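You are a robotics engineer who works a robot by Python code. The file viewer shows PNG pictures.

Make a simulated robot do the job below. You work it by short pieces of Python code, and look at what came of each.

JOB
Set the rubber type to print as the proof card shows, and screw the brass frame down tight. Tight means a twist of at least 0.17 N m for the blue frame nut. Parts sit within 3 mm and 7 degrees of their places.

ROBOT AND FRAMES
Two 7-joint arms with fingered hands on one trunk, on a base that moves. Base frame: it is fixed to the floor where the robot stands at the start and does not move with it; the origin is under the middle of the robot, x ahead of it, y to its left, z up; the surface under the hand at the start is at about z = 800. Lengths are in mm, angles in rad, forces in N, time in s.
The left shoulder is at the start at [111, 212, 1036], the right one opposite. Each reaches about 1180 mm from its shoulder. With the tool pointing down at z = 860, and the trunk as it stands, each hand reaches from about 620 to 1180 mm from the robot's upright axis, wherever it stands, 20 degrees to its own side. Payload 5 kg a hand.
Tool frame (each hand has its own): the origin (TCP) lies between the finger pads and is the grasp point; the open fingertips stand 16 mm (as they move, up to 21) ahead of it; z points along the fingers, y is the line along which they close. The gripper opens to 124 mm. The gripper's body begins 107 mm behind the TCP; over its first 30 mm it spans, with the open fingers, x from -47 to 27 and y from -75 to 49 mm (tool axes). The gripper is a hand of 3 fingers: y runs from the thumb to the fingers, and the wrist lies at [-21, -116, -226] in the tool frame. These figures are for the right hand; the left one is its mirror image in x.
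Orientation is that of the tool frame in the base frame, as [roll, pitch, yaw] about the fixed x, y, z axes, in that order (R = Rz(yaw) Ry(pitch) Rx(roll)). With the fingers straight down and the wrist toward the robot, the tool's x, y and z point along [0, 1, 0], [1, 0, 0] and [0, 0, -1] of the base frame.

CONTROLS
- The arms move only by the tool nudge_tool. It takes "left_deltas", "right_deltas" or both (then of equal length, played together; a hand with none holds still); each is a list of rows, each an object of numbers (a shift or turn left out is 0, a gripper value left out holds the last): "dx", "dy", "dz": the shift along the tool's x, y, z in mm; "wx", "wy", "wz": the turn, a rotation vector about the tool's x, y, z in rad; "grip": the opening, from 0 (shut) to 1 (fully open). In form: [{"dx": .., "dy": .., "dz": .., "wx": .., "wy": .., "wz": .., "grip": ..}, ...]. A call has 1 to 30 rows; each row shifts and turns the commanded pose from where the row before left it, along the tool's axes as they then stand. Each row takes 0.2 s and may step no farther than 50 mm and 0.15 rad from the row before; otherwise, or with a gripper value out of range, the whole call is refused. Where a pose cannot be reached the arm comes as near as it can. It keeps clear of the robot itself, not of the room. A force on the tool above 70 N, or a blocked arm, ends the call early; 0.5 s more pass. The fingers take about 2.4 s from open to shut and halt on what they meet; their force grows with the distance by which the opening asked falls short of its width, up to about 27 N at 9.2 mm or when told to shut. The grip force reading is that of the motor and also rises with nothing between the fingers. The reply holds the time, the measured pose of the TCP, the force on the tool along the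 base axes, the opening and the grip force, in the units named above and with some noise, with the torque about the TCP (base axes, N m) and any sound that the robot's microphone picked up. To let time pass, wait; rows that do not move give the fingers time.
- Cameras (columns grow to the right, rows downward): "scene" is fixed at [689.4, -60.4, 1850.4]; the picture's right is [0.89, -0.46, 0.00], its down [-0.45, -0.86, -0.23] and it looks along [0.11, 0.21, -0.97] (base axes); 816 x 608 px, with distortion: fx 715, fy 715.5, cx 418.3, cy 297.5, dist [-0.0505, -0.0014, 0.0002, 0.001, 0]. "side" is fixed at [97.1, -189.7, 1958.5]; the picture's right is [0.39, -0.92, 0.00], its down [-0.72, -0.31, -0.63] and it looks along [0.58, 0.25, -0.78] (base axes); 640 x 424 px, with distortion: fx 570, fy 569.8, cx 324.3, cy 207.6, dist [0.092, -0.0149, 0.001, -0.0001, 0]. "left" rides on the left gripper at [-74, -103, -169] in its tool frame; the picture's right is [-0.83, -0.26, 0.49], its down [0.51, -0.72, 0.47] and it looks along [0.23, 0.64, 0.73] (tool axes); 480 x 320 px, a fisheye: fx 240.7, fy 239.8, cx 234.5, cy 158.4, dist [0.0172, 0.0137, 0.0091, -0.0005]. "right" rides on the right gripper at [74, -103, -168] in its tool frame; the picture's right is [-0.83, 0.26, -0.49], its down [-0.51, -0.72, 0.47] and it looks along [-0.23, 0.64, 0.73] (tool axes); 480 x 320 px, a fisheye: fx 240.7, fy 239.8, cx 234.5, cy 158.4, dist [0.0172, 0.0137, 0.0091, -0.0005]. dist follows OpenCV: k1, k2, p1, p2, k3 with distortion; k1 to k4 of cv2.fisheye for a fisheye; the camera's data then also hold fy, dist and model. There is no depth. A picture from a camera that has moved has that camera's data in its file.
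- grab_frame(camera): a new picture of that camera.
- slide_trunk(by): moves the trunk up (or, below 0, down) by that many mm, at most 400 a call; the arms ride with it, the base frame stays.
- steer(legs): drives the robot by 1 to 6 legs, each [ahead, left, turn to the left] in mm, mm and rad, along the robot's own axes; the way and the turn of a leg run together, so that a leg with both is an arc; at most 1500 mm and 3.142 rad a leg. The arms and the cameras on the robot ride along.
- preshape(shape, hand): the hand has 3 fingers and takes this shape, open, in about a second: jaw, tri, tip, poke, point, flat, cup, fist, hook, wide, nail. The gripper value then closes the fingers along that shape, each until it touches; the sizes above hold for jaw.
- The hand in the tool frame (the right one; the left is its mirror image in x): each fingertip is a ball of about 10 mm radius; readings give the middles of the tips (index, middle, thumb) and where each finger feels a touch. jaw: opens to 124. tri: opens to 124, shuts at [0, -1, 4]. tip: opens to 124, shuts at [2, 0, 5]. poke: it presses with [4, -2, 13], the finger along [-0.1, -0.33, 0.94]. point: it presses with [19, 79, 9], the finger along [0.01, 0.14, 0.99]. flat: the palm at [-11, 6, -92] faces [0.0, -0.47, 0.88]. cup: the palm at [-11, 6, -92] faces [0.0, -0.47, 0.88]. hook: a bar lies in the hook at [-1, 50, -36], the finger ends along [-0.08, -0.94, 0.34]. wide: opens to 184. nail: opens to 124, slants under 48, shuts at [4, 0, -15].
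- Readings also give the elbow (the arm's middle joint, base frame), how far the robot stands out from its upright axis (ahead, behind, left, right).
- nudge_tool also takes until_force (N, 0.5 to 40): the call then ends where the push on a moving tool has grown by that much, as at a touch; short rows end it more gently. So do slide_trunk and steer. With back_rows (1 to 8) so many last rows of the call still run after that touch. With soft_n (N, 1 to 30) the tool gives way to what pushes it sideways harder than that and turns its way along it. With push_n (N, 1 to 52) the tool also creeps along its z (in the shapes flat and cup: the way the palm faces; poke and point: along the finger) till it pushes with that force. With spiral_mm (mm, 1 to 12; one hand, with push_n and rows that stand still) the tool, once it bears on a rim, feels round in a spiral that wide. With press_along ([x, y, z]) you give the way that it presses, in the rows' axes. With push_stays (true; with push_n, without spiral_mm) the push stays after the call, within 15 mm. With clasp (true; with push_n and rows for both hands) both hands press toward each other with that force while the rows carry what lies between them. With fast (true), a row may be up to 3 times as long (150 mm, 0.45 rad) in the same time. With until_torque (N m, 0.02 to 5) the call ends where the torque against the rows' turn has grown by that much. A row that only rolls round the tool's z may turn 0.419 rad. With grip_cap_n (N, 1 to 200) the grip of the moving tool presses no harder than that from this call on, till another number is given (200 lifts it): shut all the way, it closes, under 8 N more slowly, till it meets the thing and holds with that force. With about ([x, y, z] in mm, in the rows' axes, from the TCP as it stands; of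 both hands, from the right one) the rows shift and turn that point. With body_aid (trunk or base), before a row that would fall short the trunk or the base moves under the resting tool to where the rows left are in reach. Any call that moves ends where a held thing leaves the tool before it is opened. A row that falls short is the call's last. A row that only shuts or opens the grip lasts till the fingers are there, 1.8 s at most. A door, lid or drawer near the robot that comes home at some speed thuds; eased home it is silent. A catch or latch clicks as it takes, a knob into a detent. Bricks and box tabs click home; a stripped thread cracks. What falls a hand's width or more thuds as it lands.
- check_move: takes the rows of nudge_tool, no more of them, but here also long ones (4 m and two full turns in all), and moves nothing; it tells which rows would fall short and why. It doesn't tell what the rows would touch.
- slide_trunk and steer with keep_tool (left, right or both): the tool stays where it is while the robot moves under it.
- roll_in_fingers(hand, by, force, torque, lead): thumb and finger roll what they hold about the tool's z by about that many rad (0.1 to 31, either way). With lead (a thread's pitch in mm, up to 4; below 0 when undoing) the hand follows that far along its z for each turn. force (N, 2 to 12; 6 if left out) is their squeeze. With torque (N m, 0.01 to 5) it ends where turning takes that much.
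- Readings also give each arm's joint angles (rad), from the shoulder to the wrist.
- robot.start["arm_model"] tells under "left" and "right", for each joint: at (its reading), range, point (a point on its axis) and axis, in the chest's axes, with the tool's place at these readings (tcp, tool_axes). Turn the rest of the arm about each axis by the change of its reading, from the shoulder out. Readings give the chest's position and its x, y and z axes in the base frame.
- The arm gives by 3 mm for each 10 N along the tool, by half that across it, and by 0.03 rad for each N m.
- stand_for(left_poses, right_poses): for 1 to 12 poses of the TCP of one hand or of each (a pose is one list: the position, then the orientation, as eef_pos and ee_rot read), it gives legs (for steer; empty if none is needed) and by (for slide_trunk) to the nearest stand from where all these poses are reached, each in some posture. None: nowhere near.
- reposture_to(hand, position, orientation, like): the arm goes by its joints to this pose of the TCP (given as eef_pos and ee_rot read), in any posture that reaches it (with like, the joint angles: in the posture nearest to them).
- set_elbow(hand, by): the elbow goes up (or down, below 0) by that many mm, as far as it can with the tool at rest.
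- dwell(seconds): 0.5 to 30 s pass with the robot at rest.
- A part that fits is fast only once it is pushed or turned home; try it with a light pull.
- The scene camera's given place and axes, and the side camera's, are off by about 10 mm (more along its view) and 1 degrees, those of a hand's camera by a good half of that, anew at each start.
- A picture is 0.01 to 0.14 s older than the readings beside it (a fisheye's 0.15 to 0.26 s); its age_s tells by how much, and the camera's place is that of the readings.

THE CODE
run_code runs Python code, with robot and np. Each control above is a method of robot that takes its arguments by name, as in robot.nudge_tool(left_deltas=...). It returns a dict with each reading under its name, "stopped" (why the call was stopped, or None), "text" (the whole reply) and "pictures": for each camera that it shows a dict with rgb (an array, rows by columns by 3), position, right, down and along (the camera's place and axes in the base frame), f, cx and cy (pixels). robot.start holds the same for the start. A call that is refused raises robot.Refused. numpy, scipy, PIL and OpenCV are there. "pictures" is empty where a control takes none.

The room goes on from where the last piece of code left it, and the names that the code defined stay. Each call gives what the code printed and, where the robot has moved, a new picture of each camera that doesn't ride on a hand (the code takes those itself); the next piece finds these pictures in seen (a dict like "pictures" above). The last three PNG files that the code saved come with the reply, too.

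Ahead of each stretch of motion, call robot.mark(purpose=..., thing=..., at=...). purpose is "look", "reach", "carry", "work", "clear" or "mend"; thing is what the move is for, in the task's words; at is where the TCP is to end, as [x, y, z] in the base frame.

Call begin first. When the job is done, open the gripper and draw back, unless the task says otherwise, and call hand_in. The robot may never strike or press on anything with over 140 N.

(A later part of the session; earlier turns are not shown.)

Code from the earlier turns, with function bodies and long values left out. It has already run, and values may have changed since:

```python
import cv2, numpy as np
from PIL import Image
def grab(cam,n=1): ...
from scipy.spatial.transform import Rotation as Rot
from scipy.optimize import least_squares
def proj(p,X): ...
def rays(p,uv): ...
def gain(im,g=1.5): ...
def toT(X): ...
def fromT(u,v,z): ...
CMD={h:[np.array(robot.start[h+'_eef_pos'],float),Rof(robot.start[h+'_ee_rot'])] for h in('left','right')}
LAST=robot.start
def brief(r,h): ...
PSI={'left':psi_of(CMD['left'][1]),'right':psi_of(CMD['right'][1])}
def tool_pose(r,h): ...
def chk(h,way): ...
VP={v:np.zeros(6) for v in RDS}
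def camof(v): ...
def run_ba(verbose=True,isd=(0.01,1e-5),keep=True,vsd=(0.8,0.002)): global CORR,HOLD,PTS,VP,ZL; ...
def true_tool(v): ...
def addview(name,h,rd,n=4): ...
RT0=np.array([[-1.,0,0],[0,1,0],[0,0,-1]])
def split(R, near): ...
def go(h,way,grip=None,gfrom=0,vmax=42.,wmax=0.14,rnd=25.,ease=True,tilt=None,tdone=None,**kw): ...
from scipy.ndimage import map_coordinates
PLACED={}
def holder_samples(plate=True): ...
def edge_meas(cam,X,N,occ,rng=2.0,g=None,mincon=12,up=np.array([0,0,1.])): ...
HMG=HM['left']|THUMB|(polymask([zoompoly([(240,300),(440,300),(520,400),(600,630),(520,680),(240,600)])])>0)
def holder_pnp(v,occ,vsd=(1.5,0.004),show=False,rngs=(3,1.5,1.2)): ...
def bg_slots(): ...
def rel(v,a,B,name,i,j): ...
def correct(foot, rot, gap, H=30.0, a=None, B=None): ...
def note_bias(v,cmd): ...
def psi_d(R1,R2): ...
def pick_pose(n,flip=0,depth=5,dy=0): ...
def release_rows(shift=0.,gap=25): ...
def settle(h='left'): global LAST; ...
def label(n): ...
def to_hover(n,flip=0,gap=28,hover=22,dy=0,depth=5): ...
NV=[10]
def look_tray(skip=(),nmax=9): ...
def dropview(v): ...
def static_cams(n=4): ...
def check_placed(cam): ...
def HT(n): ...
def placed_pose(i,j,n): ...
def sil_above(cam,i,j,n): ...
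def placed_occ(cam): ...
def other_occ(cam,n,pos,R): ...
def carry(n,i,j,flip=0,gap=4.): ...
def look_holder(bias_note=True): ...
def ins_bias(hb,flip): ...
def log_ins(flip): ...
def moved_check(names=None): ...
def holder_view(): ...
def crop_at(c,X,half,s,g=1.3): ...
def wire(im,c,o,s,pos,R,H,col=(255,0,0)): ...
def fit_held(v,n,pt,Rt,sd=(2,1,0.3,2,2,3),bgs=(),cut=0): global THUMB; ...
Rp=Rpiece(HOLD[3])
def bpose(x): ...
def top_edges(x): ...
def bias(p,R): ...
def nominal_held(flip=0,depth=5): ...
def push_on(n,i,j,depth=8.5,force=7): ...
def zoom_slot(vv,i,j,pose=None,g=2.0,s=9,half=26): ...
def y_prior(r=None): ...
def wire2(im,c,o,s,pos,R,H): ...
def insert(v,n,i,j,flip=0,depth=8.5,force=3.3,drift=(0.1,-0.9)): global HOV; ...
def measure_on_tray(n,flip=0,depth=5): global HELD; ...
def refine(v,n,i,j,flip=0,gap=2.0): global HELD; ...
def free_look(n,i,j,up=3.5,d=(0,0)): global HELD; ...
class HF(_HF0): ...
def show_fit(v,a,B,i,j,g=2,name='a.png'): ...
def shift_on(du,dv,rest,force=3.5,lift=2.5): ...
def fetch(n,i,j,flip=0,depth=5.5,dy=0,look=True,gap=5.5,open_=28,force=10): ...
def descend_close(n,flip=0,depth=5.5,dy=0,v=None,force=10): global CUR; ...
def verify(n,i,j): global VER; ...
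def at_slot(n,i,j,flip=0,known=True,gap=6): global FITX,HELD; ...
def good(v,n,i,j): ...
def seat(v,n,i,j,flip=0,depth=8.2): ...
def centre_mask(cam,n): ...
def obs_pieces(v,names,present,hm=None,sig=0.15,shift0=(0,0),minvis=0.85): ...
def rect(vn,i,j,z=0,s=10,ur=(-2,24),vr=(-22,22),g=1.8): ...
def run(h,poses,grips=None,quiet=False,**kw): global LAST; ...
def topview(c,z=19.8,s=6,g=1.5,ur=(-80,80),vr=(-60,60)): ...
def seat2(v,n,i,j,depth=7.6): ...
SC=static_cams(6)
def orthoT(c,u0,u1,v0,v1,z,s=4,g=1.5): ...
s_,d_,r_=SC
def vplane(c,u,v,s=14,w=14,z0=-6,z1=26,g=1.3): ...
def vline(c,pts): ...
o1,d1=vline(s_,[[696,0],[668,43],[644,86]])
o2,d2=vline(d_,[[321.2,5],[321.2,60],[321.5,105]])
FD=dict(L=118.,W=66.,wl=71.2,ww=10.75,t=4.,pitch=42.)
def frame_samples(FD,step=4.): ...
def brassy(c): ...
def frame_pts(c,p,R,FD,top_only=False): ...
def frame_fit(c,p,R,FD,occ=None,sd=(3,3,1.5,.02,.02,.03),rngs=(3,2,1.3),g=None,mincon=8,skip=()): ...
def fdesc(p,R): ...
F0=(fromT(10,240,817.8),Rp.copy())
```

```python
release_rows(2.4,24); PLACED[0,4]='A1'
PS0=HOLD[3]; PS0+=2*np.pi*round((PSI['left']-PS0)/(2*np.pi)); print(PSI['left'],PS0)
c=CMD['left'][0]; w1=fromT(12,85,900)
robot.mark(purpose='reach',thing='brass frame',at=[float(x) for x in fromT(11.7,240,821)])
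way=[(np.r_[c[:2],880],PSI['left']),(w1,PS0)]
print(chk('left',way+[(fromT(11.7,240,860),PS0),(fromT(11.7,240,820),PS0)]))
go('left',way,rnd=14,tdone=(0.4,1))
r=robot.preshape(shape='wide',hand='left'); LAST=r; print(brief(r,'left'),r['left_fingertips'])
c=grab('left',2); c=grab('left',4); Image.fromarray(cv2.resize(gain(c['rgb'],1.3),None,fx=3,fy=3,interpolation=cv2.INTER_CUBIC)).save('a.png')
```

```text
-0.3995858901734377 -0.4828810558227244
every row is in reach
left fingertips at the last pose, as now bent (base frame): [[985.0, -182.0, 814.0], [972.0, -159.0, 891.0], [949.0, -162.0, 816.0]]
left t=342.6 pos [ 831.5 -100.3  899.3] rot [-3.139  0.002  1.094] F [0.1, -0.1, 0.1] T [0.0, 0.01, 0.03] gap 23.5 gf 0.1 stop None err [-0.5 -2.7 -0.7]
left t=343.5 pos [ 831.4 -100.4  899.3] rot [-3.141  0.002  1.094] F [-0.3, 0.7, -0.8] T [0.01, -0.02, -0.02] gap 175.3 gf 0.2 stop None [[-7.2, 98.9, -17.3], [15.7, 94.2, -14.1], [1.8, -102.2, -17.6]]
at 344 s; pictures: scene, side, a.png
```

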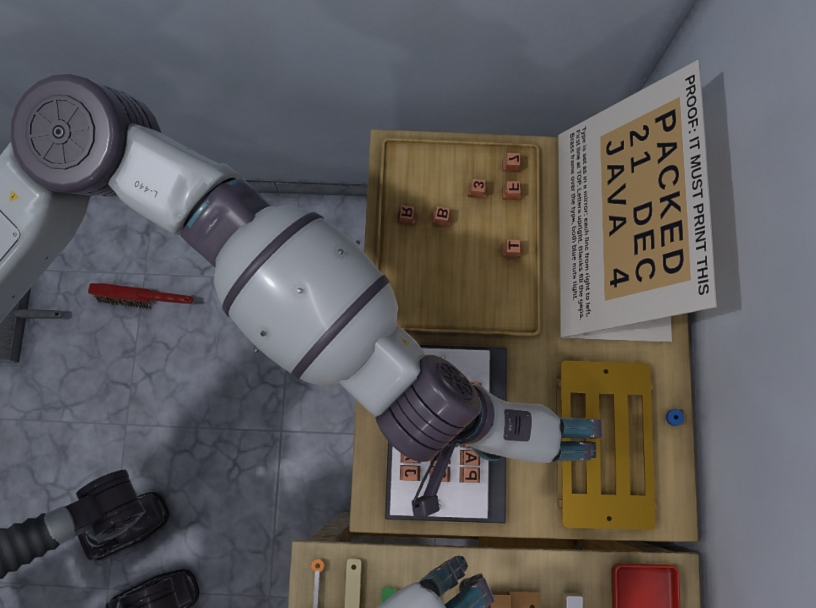

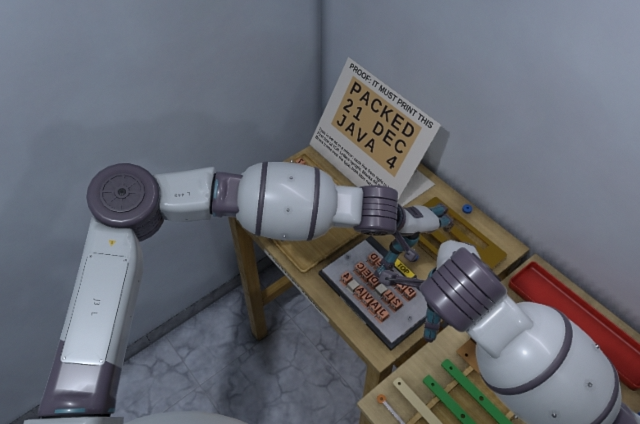

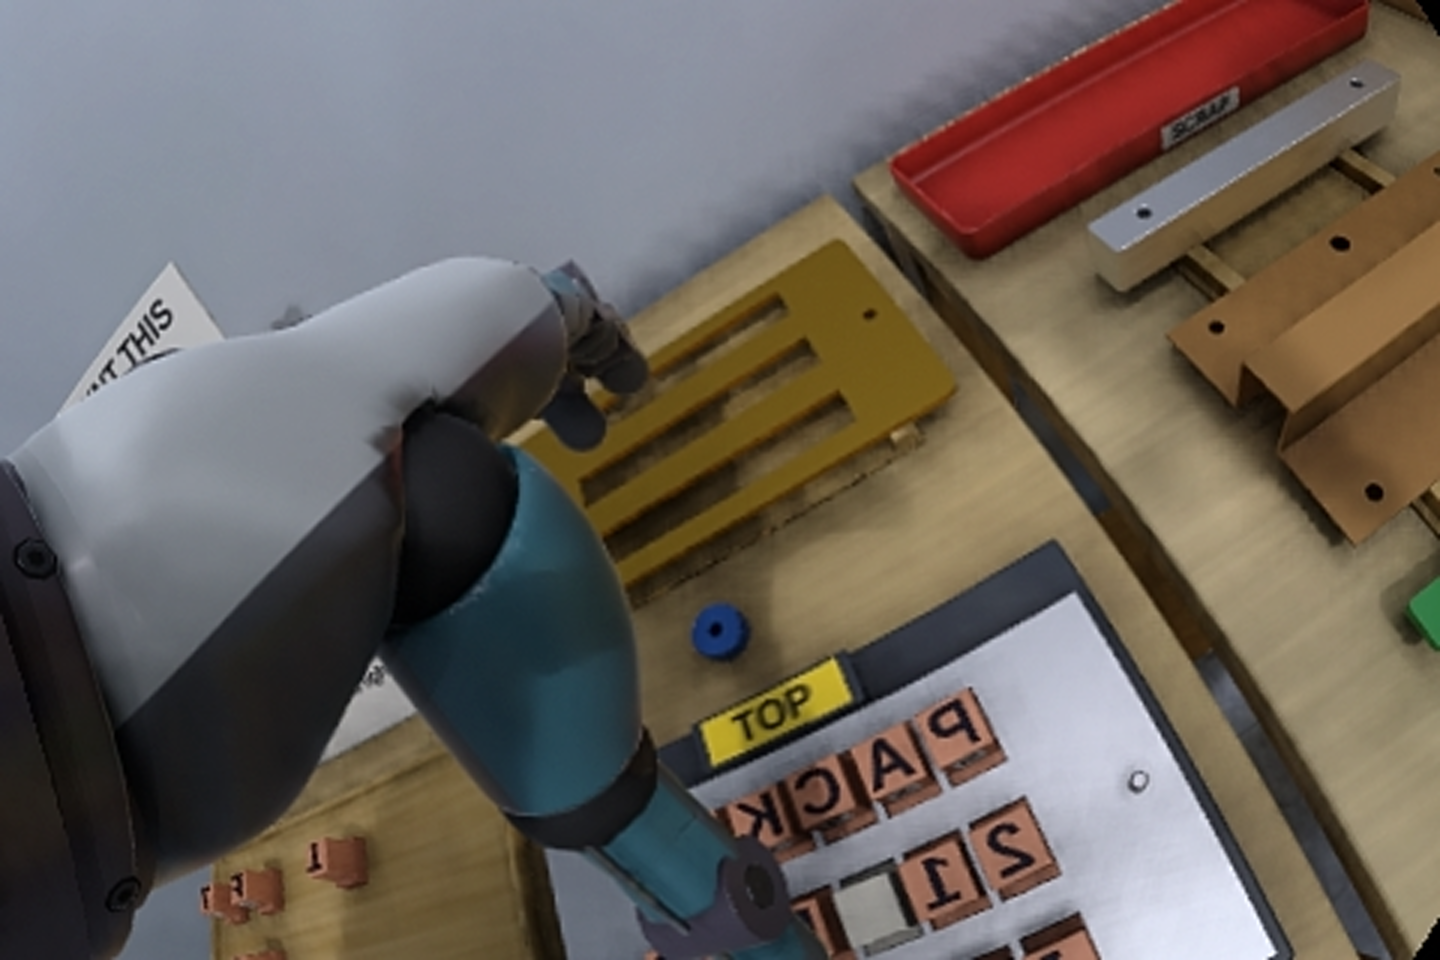

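```python
def polymask(polys,s=3):
    m=np.zeros((320,480),np.uint8)
    for P in polys: cv2.fillPoly(m,[(np.array(P)/s).astype(np.int32)],1)
    return m>0
HMW=polymask([[(0,440),(90,380),(300,305),(440,245),(590,245),(665,380),(620,450),(560,460),(650,620),(660,740),(800,840),(860,960),(610,960),(500,830),(380,680),(200,880),(120,960),(0,960)]])
def look_h(occ,note=False):
    NV[0]+=1; v='L%d'%NV[0]; addview(v,'left',LAST,4)
    p,R=CMD['left']; pr,Rr=tool_pose(LAST,'left'); VP[v]=np.r_[(p+bias(p,R)-pr)/2,0,0,0]
    k=holder_pnp(v,occ)
    print(v,k,'true-cmd',(true_tool(v)[0]-p).round(2),'pred',bias(p,R).round(2),'rot',np.degrees(Rot.from_matrix(true_tool(v)[1]@R.T).as_rotvec()).round(2)); return v
v=look_h(HMW); SC=static_cams(5)
Image.fromarray(np.vstack([np.hstack([topview(c,s=4.5) for c in(camof(v),SC[0])]),np.hstack([topview(c,s=4.5) for c in SC[1:]])])).save('a.png')
```

```text
L111 ({np.str_('u0'): (5, 0.02), np.str_('v1'): (23, -0.01), np.str_('u1'): (42, 0.01)}, 0.08, array([0.33, 0.46, 0.45])) true-cmd [-0.18 -2.11 -0.37] pred [-0.59 -1.43  0.3 ] rot [-0.05  0.06  0.26]
at 344 s; pictures: a.png
```

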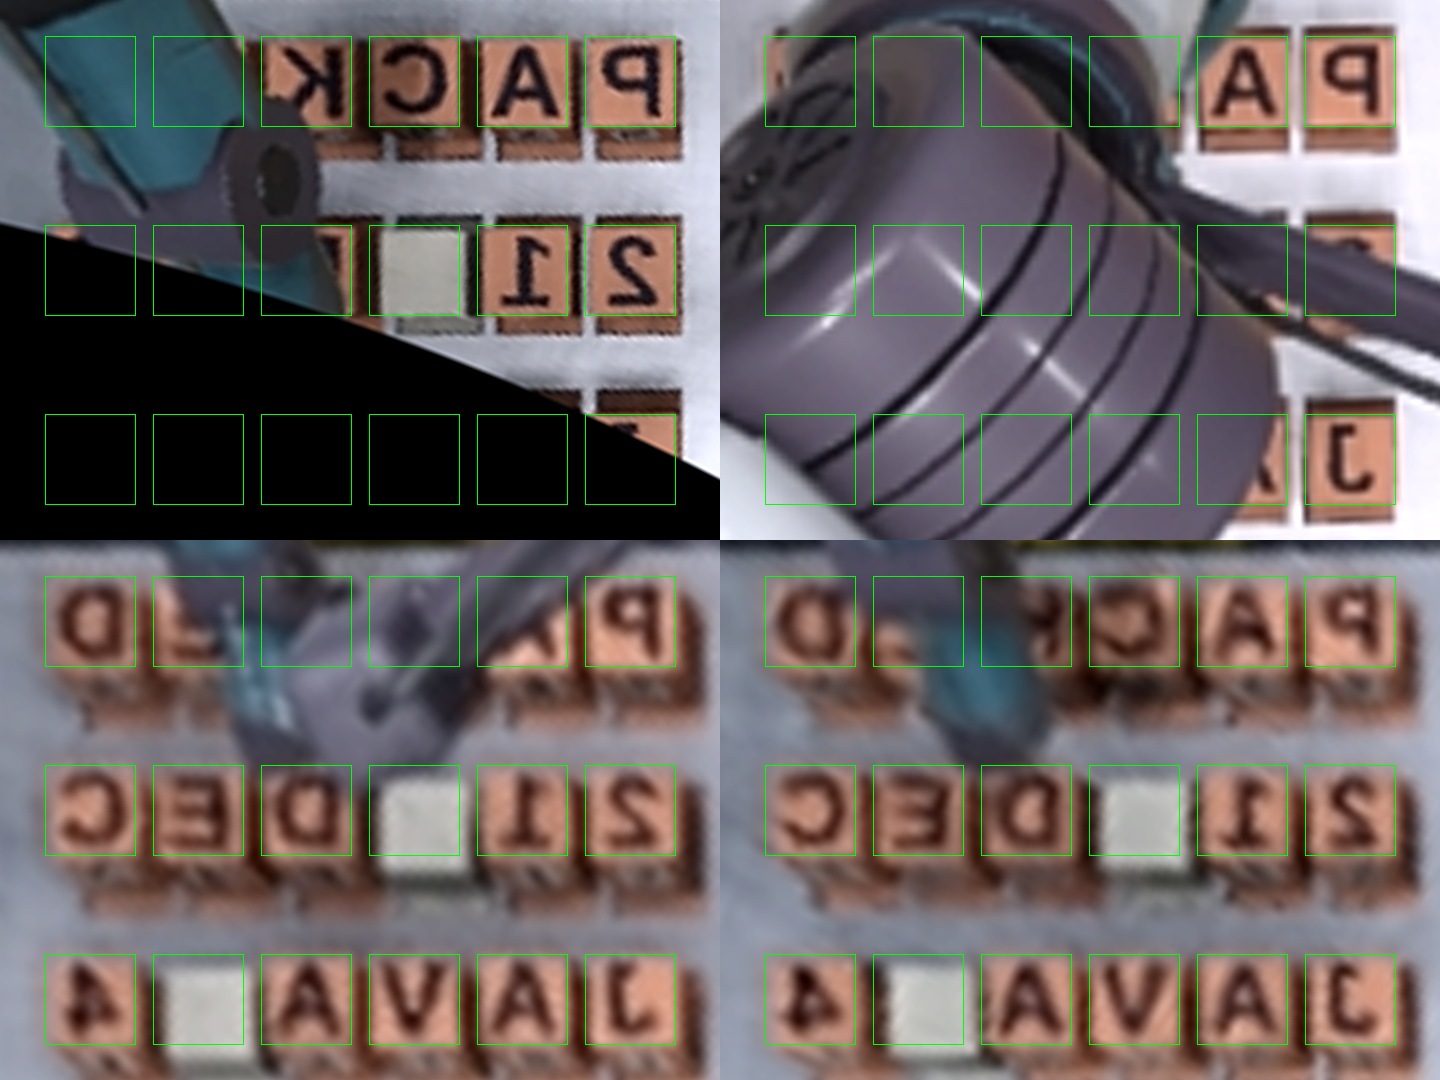

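```python
g=fromT(11.7,240,838); b=np.array([-0.6,-1.8,0]); 
go('left',[(fromT(11.7,232,868)-b,PS0),(g-b,PS0)],grip=0.80,rnd=20); settle()
NV[0]+=1; v='L%d'%NV[0]; addview(v,'left',LAST,4); print(v,LAST['left_fingertips'],LAST['left_finger_gap'])
c=camof(v); Image.fromarray(cv2.resize(gain(c['rgb'],1.3),None,fx=3,fy=3,interpolation=cv2.INTER_CUBIC)).save('a.png')
SC=static_cams(4); Image.fromarray(np.hstack([orthoT(c,-130,150,130,350,817.8,2.6),orthoT(SC[2],-130,150,130,350,817.8,2.6)])).save('b.png')
Image.fromarray(topview(SC[0])).save('c.png')
```

```text
left t=345.5 pos [ 965.7 -167.4  837.4] rot [-3.139  0.002  1.094] F [0.0, 0.1, -0.1] T [0.0, -0.02, -0.01] gap 146.3 gf 0.0 stop None err [-4.3  0.1 -0.6]
L112 [[-9.2, 83.0, -2.9], [14.1, 85.1, -2.5], [-0.6, -83.9, -5.2]] 146.1
at 346 s; pictures: scene, side, a.png, b.png, c.png
```

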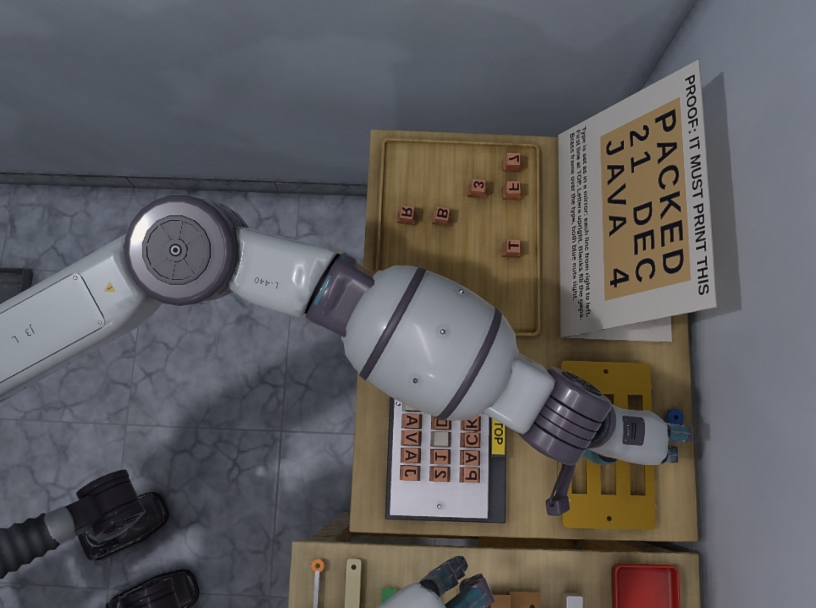

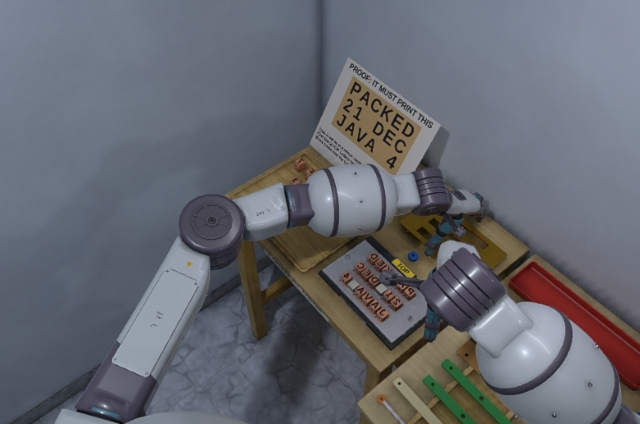

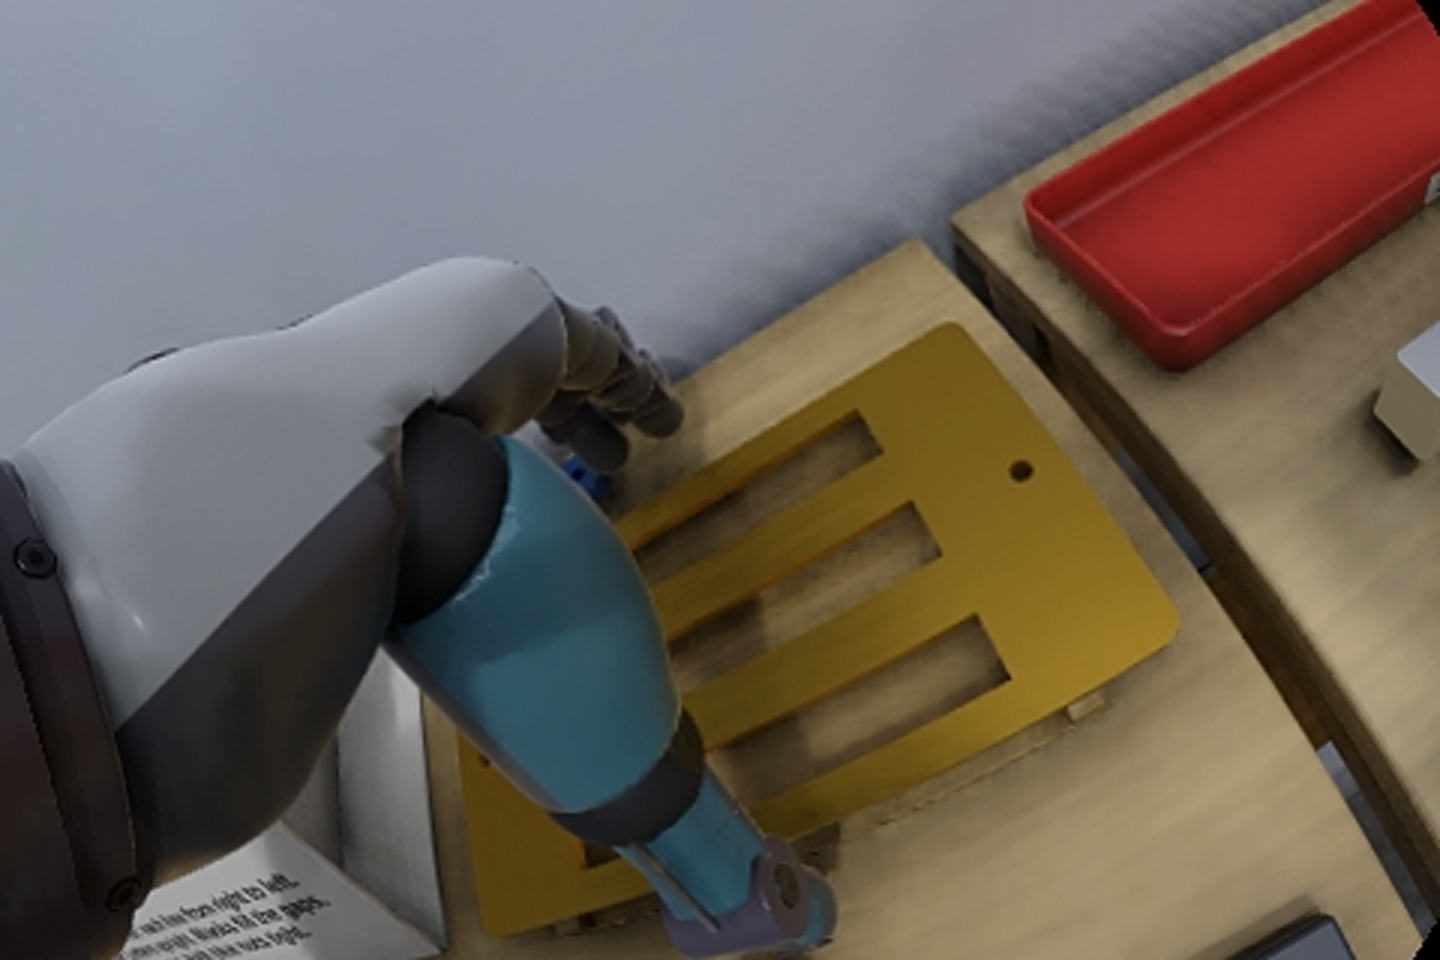

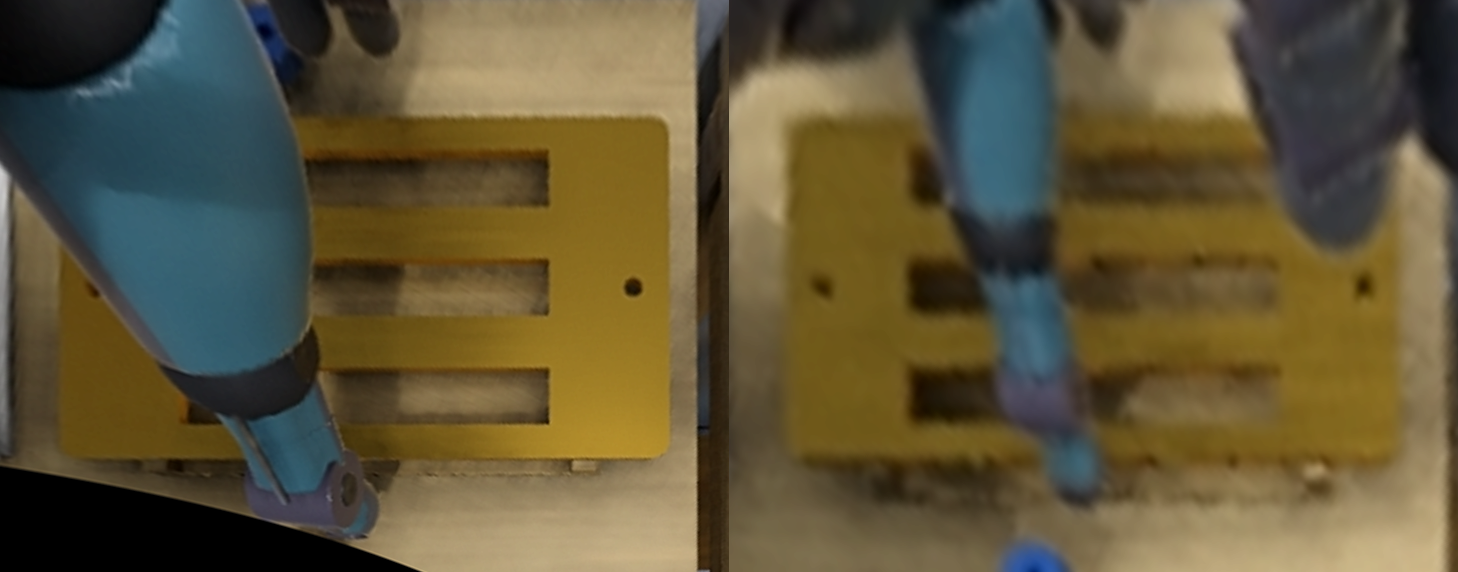

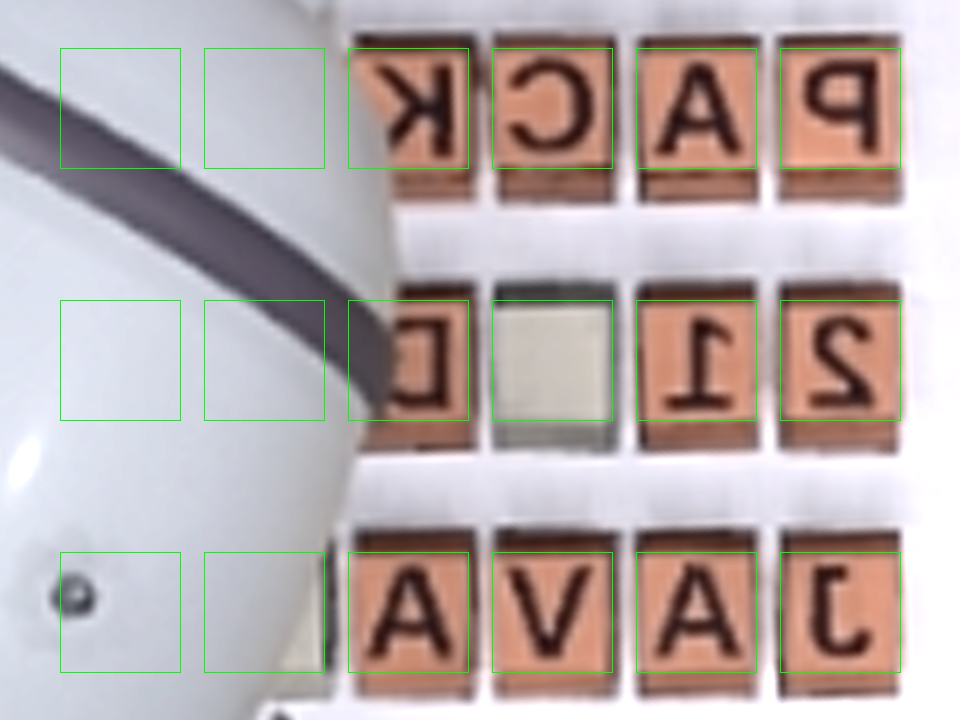

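```python
HMW=polymask([[(0,440),(90,380),(300,305),(440,245),(590,270),(680,370),(700,440),(630,490),(640,540),(700,690),(720,760),(850,860),(860,960),(640,960),(600,870),(530,830),(380,680),(200,880),(120,960),(0,960)]])
def edge_abs(cam,X,N,occ,rng=2.0,mincon=6,up=np.array([0,0,1.])):
    f=cam['rgbf']; g=f@np.array([.299,.587,.114],np.float32)
    a=edge_meas(cam,X,N,occ,rng,g,mincon,up); b=edge_meas(cam,X,N,occ,rng,-g,mincon,up)
    uv=proj(cam,X); n=a[2]
    s=map_coordinates(g,(uv+2*n)[:,::-1].T,order=1,mode='nearest')-map_coordinates(g,(uv-2*n)[:,::-1].T,order=1,mode='nearest')
    w=s>0
    return np.where(w,a[0],b[0])&(np.abs(s)>mincon),np.where(w[:,None],a[1],b[1]),n,np.where(w,a[3],b[3]),a[4]
def frame_fit(c,p,R,FD,occ=None,sd=(3,3,1.5,.02,.02,.03),rngs=(3,2,1.3),mincon=8,skip=(),show=None):
    x=np.zeros(6); sd=np.array(sd,float)
    pose=lambda x:(p+R@x[:3],R@Rot.from_rotvec(x[3:]).as_matrix())
    for rng in rngs:
        X,N,K,vis=frame_pts(c,*pose(x),FD); ok,U,n,d,sc=edge_abs(c,X,N,occ,rng,mincon,up=pose(x)[1][:,2]); ok&=~np.isin(K,skip)
        Xl=(X-pose(x)[0])@pose(x)[1]; w=np.where(vis,0.6,0.25)[ok]
        f=lambda y:np.r_[((proj(c,pose(y)[0]+Xl[ok]@pose(y)[1].T)-U[ok])*n[ok]).sum(1)/w,y/sd]
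        r=least_squares(f,x,loss='soft_l1',x_scale=sd); x=r.x
    e=r.fun[:-6]*w; info={str(k):(int((K[ok]==k).sum()),round(float(np.median((-e/sc[ok])[K[ok]==k])),2)) for k in sorted(set(K[ok]))}
    if show:
        im=cv2.resize(gain(c['rgb'],1.3),None,fx=4,fy=4,interpolation=cv2.INTER_CUBIC)
        for q,o in zip(proj(c,frame_pts(c,*pose(x),FD)[0]),ok): cv2.circle(im,tuple(((q+.5)*4-.5).round().astype(int).tolist()),1,(0,255,0) if o else (255,0,0),-1)
        Image.fromarray(im[300:,500:1750]).save(show)
    return *pose(x),info,round(float(np.sqrt(np.mean(e**2))),2),np.sqrt(np.diag(np.linalg.inv(r.jac.T@r.jac)))
c=camof('L112')
p,R,info,e,sd=frame_fit(c,fromT(10,240,816.5),Rp,FD,HMW,sd=(3,3,3,.004,.004,.02),show='a.png'); print(fdesc(p,R),e,info,sd.round(3))
pt,Rt=true_tool('L112'); print('frame in tool',(Rt.T@(p-pt)).round(2),np.degrees(Rot.from_matrix(Rt.T@R@RT0.T).as_rotvec()).round(2))
p2,R2,info,e,sd=frame_fit(s_,*F0,FD,None,sd=(3,3,0.1,.001,.001,.02)); print('scene',fdesc(p2,R2),e,info)
```

```text
[  9.97 240.07 816.42] rot [0.34 0.27 0.15] 0.4 {'far': (25, 0.01), 'left': (2, 0.16), 'near': (25, -0.72), 'right': (19, -0.04), 'wfar': (11, -0.35), 'wnear': (21, -0.15), 'wright': (6, -0.08)} [0.135 0.131 0.271 0.003 0.003 0.001]
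frame in tool [ 1.68  4.08 20.67] [-0.38  0.38  0.2 ]
scene [ 10.11 240.17 817.8 ] rot [0.02 0.   0.12] 0.58 {'far': (16, 0.07), 'left': (9, 0.01), 'near': (42, -1.07), 'right': (10, -0.03), 'wfar': (47, -1.44), 'wleft': (6, -0.29), 'wnear': (99, -0.19), 'wright': (6, -0.31)}
at 346 s; pictures: a.png
```

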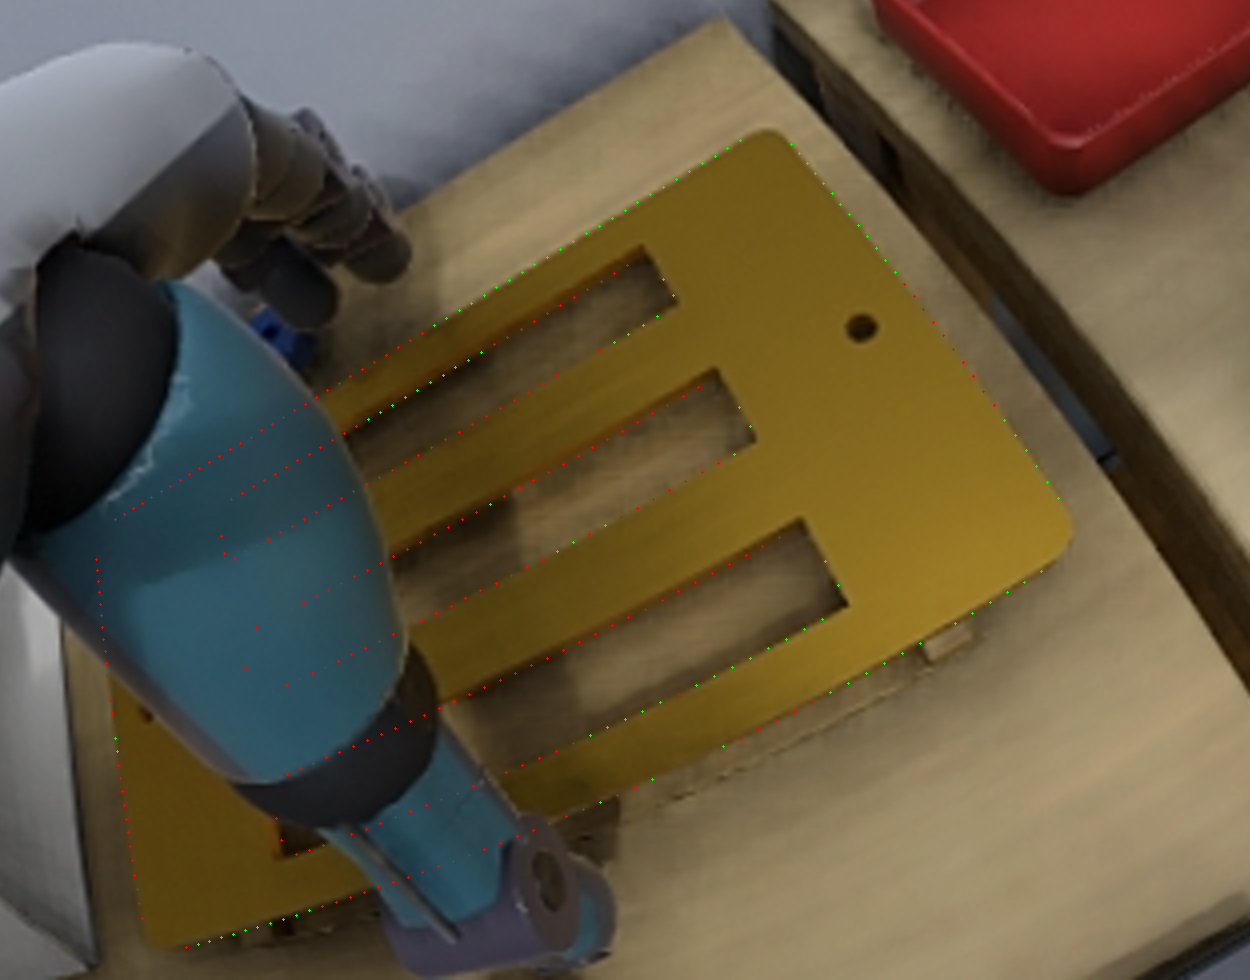

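```python
p,Q=CMD['left']; Q2=Q@Rot.from_rotvec([-0.022,0.004,0]).as_matrix()
seq=[(0,1.8,3.5,.4),(0,3.3,9,.8),(0,3.5,14.5,1),(0,3.5,18.5,1),(0,3.5,20.7,1)]
ps=[(p+Q@np.array(s[:3]),Q@Rot.from_rotvec(s[3]*np.array([-0.022,0.004,0])).as_matrix()) for s in seq]
r=run('left',ps,until_force=4); print(r['left_fingertips'],r.get('left_touch'))
if not r['stopped']:
    r=run('left',[tuple(CMD['left'])],[0.0],grip_cap_n=24); print(r['left_fingertips'],r.get('left_touch')); settle(); print(brief(LAST,'left'),LAST['left_fingertips'],LAST.get('left_touch'),LAST['left_mean force'])
def look_frame(prior,sd=(3,3,3,.02,.02,.03),show='a.png',occ=None):
    NV[0]+=1; v='L%d'%NV[0]; addview(v,'left',LAST,4); c=camof(v); pt,Rt=true_tool(v)
    p,R,info,e,s=frame_fit(c,pt+Rt@prior[0],Rt@prior[1],FD,HMW if occ is None else occ,sd=sd,show=show)
    a,B=Rt.T@(p-pt),Rt.T@R
    print(v,'frame',fdesc(p,R),'in tool',a.round(2),np.degrees(Rot.from_matrix(B@RT0.T).as_rotvec()).round(2),e,info,s.round(3)); return v,(a,B)
v,FH=look_frame((np.array([1.7,0,0.]),Rot.from_rotvec([0.015,0,0]).as_matrix()@RT0))
```

```text
left t=347.4 pos [ 971.8 -170.3  817.1] rot [ 3.124 -0.002  1.084] F [0.4, 0.6, -0.5] T [0.04, 0.0, 0.0] gap 146.1 gf 0.1 stop None err [-1.3 -1.2 -0.2]
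[[-9.2, 83.0, -2.9], [14.1, 85.1, -2.5], [-0.6, -83.9, -5.2]] None
left t=348.7 pos [ 971.8 -171.3  817.1] rot [ 3.12  -0.003  1.083] F [1.8, -1.2, 2.9] T [-0.11, -0.07, 0.04] gap 129.2 gf 24.2 stop None err [-1.3 -2.2 -0.2]
[[-7.7, 70.8, 3.8], [15.2, 70.7, 4.8], [0.0, -79.4, -2.2]] [[-9.3, 61.3, 0.5], [14.4, 60.7, 3.9], [0.1, -71.0, -0.8]]
left t=349.3 pos [ 971.4 -170.6  820.4] rot [ 3.12  -0.001  1.085] F [0.8, 0.7, 3.0] T [-0.06, 0.02, 0.03] gap 126.9 gf 23.9 stop None [[-9.2, 70.0, 3.7], [15.2, 70.7, 4.8], [0.4, -77.5, 0.0]] [[-8.8, 62.4, 3.5], [15.5, 61.7, 4.6], [0.4, -68.8, -0.2]] [-0.43, 0.33, 3.4]
L113 frame [  9.36 240.12 820.  ] rot [-2.04 -1.48 -0.27] in tool [ 2.55 -2.26  0.35] [ 3.27 -1.54  0.09] 0.54 {'far': (8, -0.27), 'left': (7, 0.03), 'near': (24, -0.03), 'right': (19, 0.06), 'wfar': (30, -0.54), 'wnear': (4, -0.89)} [0.41  0.26  0.584 0.008 0.008 0.002]
at 349 s; pictures: scene, side, a.png
```

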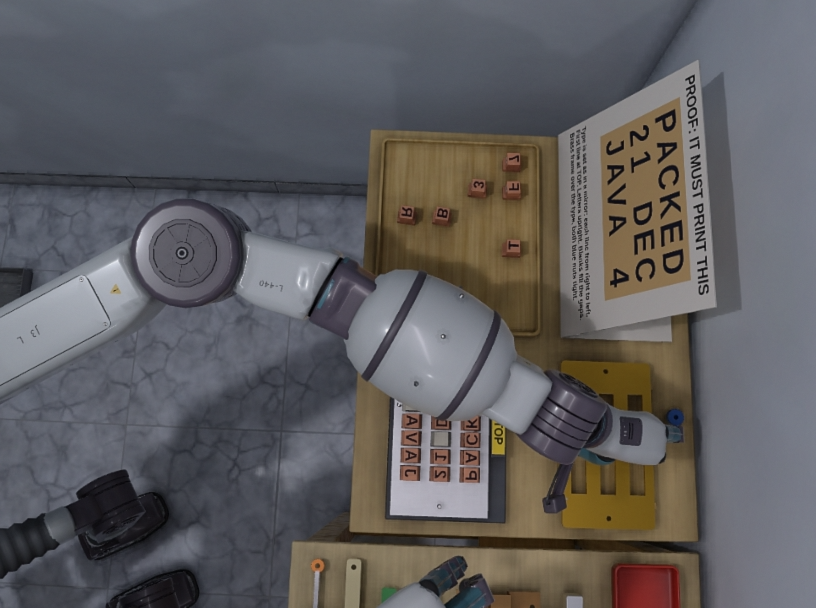

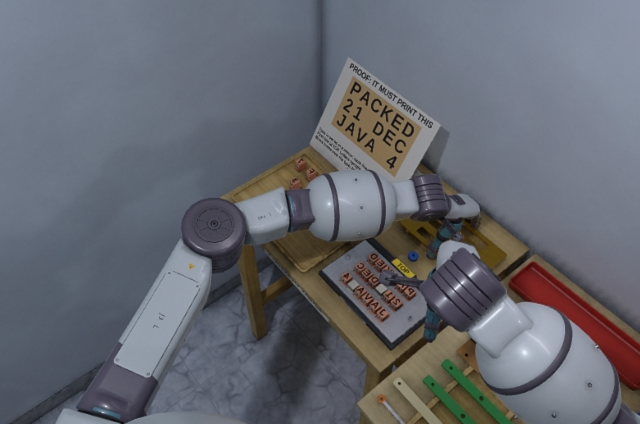

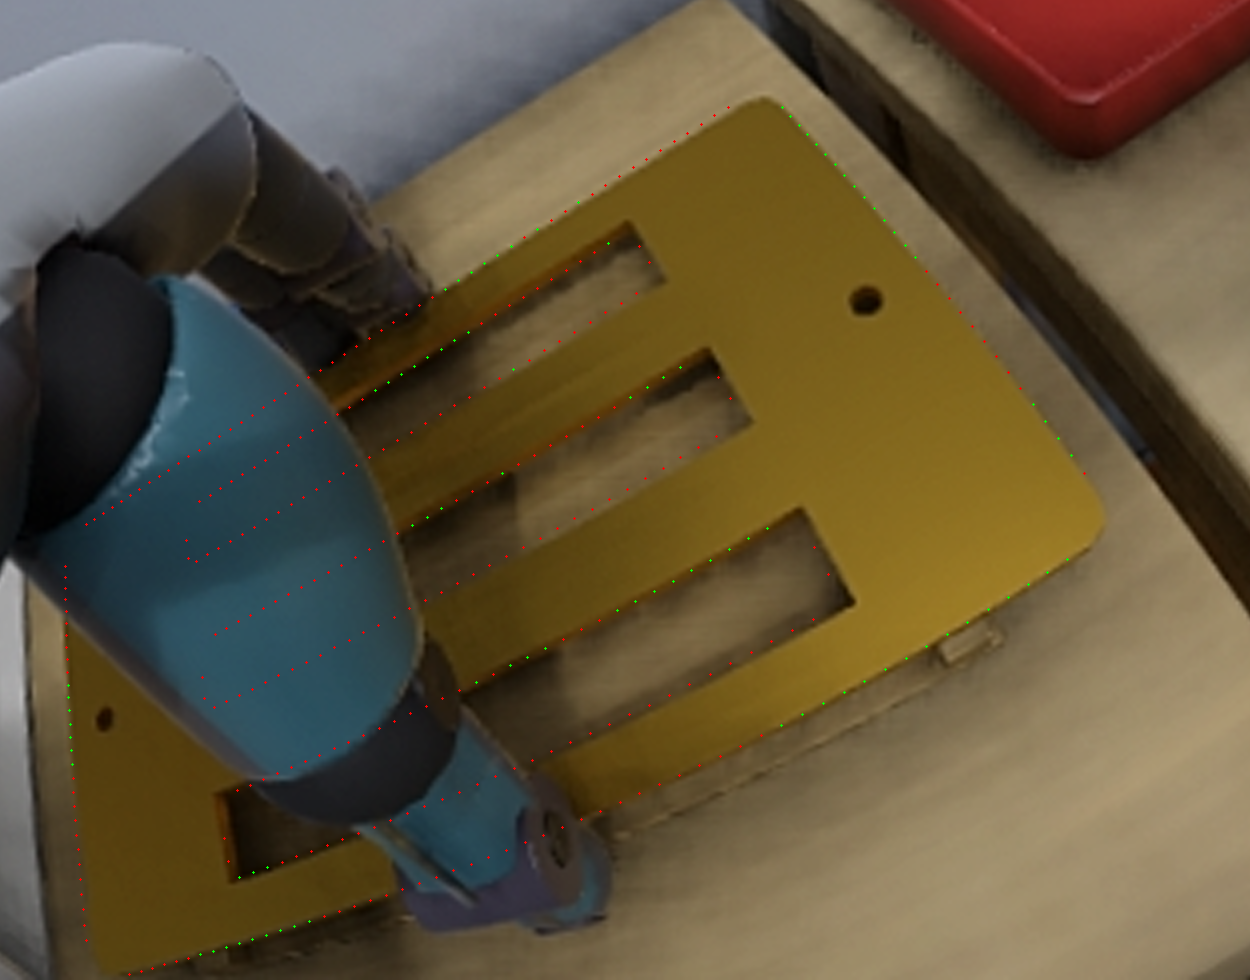

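```python
def edge_ch(cam,X,N,occ,rng,ch,mincon,up):
    f=cam['rgbf']
    if ch=='Y': return edge_abs(cam,X,N,occ,rng,mincon,up)
    return edge_meas(cam,X,N,occ,rng,f[...,2],mincon,up)
def frame_fit(c,p,R,FD,occ=None,sd=(3,3,1.5,.02,.02,.03),steps=(('B',6),('B',3),('B',1.5),('Y',1.3)),mincon=7,skip=(),show=None):
    x=np.zeros(6); sd=np.array(sd,float)
    pose=lambda x:(p+R@x[:3],R@Rot.from_rotvec(x[3:]).as_matrix())
    for ch,rng in steps:
        X,N,K,vis=frame_pts(c,*pose(x),FD); ok,U,n,d,sc=edge_ch(c,X,N,occ,rng,ch,mincon,pose(x)[1][:,2]); w=np.where(vis,0.7,0.25)
        if ch=='Y':
            ok2,U2,_,_,_=edge_ch(c,X,N,occ,rng,'B',mincon,pose(x)[1][:,2]); m=~ok&ok2; U[m]=U2[m]; w[m]*=2; ok=ok|ok2
        ok&=~np.isin(K,skip); w=w[ok]
        Xl=(X-pose(x)[0])@pose(x)[1]
        f=lambda y:np.r_[((proj(c,pose(y)[0]+Xl[ok]@pose(y)[1].T)-U[ok])*n[ok]).sum(1)/w,y/sd]
        r=least_squares(f,x,loss='soft_l1',x_scale=sd); x=r.x
    e=r.fun[:-6]*w; info={str(k):(int((K[ok]==k).sum()),round(float(np.median((-e/sc[ok])[K[ok]==k])),2)) for k in sorted(set(K[ok]))}
    if show:
        im=cv2.resize(gain(c['rgb'],1.3),None,fx=4,fy=4,interpolation=cv2.INTER_CUBIC); pp,RR=pose(x)
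        for q,o in zip(proj(c,frame_pts(c,pp,RR,FD)[0]),ok): cv2.circle(im,tuple(((q+.5)*4-.5).round().astype(int).tolist()),1,(0,255,0) if o else (255,0,0),-1)
        t=np.linspace(0,6.28,16)
        for sg in(-1,1):
            for q in proj(c,pp+np.c_[sg*104+3.75*np.cos(t),3.75*np.sin(t),0*t]@RR.T): cv2.circle(im,tuple(((q+.5)*4-.5).round().astype(int).tolist()),1,(0,255,255),-1)
        Image.fromarray(im[300:,500:1750]).save(show)
    return *pose(x),info,round(float(np.sqrt(np.mean(e**2))),2),np.sqrt(np.diag(np.linalg.inv(r.jac.T@r.jac)))
HMW=polymask([[(0,440),(90,380),(300,305),(440,245),(560,260),(660,360),(715,450),(625,510),(670,590),(700,690),(740,760),(845,860),(850,940),(660,945),(630,860),(540,820),(380,660),(200,880),(120,960),(0,960)]])
def fit_frame_view(v,prior,sd=(3,3,3,.02,.02,.03),show='a.png',occ=None,**kw):
    c=camof(v); pt,Rt=true_tool(v)
    p,R,info,e,s=frame_fit(c,pt+Rt@prior[0],Rt@prior[1],FD,HMW if occ is None else occ,sd=sd,show=show,**kw)
    a,B=Rt.T@(p-pt),Rt.T@R
    print(v,'frame',fdesc(p,R),'in tool',a.round(2),np.degrees(Rot.from_matrix(B@RT0.T).as_rotvec()).round(2),e,info,s.round(3)); return a,B
FH=fit_frame_view('L113',(np.array([1.7,-4,1.]),Rot.from_rotvec([0.015,0,0]).as_matrix()@RT0))
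```

```text
L113 frame [ 10.76 240.09 818.18] rot [-0.03  0.02  0.  ] in tool [ 1.15 -2.33  2.17] [ 1.27 -0.04 -0.17] 0.4 {'far': (21, 0.0), 'left': (19, 0.05), 'near': (31, -0.46), 'right': (28, -0.03), 'wfar': (37, -0.39), 'wleft': (2, -0.5), 'wnear': (40, -0.07), 'wright': (6, -0.21)} [0.132 0.103 0.171 0.003 0.002 0.001]
at 349 s; pictures: a.png
```

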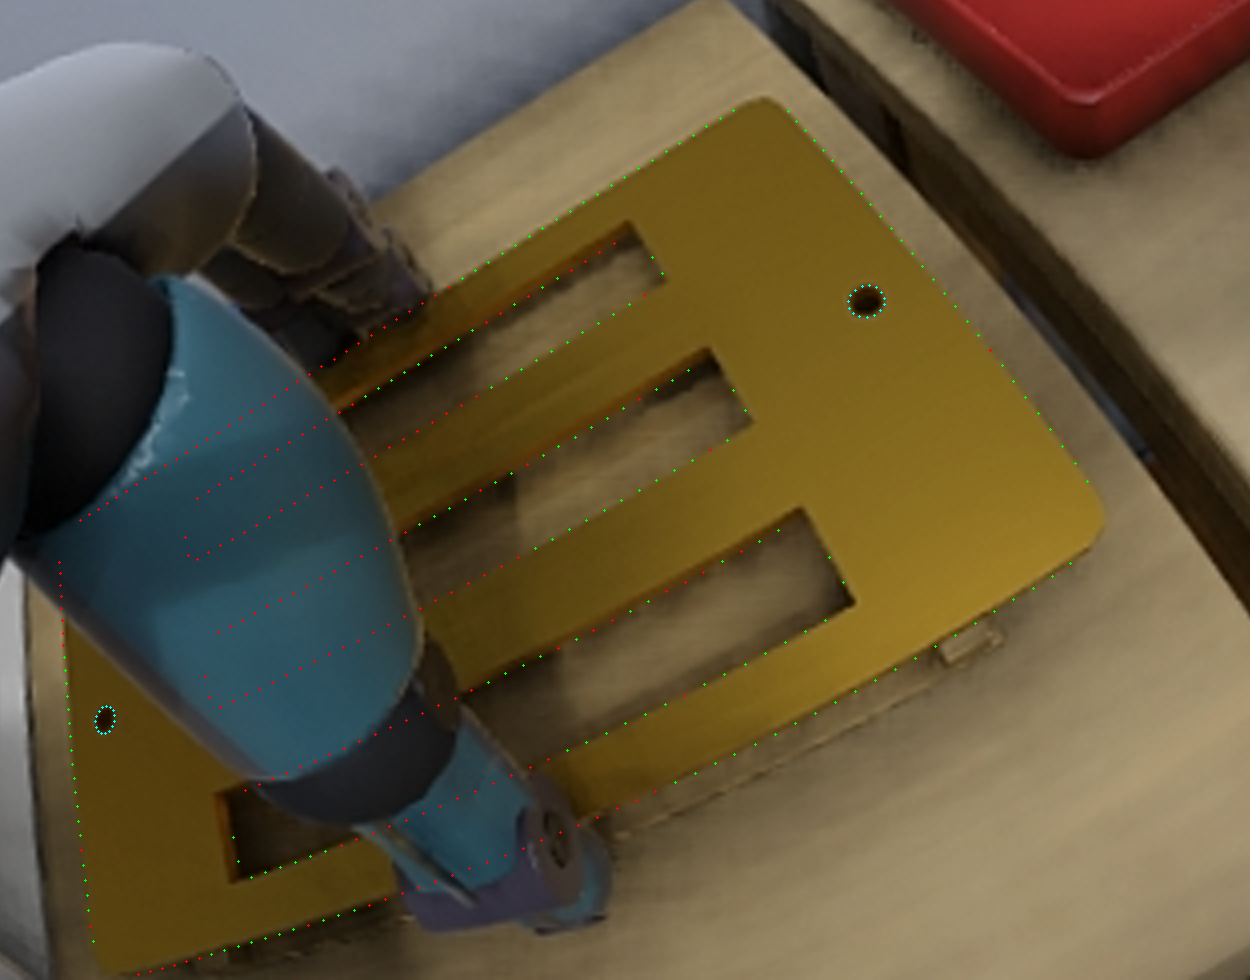

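```python
robot.mark(purpose='carry',thing='brass frame',at=[float(x) for x in fromT(1.2,2.3,838)])
p,Q=CMD['left']
r=run('left',[(p+[0,0,z],Q) for z in(1.5,4,7.5,11)]); settle(); print(brief(LAST,'left'),LAST['left_fingertips'],LAST.get('left_touch'),LAST['left_mean force'])
def newview():
    NV[0]+=1; v='L%d'%NV[0]; addview(v,'left',LAST,4); return v
v=newview(); FH=fit_frame_view(v,FH)
```

```text
left t=350.6 pos [ 972.3 -170.7  831.9] rot [3.119 0.    1.083] F [-3.5, 3.3, 6.5] T [-0.23, -0.21, -0.02] gap 108.2 gf 23.4 stop None err [-0.8 -1.6  3.6]
left t=351.1 pos [ 972.9 -171.5  833.5] rot [3.112 0.001 1.084] F [-3.1, 2.2, 8.8] T [-0.23, -0.16, -0.04] gap 108.0 gf 24.0 stop None [[-7.6, 53.0, 8.1], [15.5, 61.4, 5.8], [1.0, -62.9, 3.8]] [[-13.2, 60.5, 17.3], [18.5, 63.7, 17.9], [6.4, -67.8, 12.6]] [-3.66, 2.42, 7.22]
L114 frame [ 10.61 240.54 826.72] rot [-0.02  4.45  0.08] in tool [ 1.4  -3.77  6.67] [ 1.72  4.52 -0.24] 0.65 {'far': (11, -0.34), 'left': (22, 0.0), 'near': (33, -0.25), 'right': (28, 0.03), 'wfar': (36, -0.53), 'wnear': (14, -0.16), 'wright': (6, -0.2)} [0.155 0.125 0.15  0.002 0.003 0.001]
at 351 s; pictures: scene, side, a.png
```

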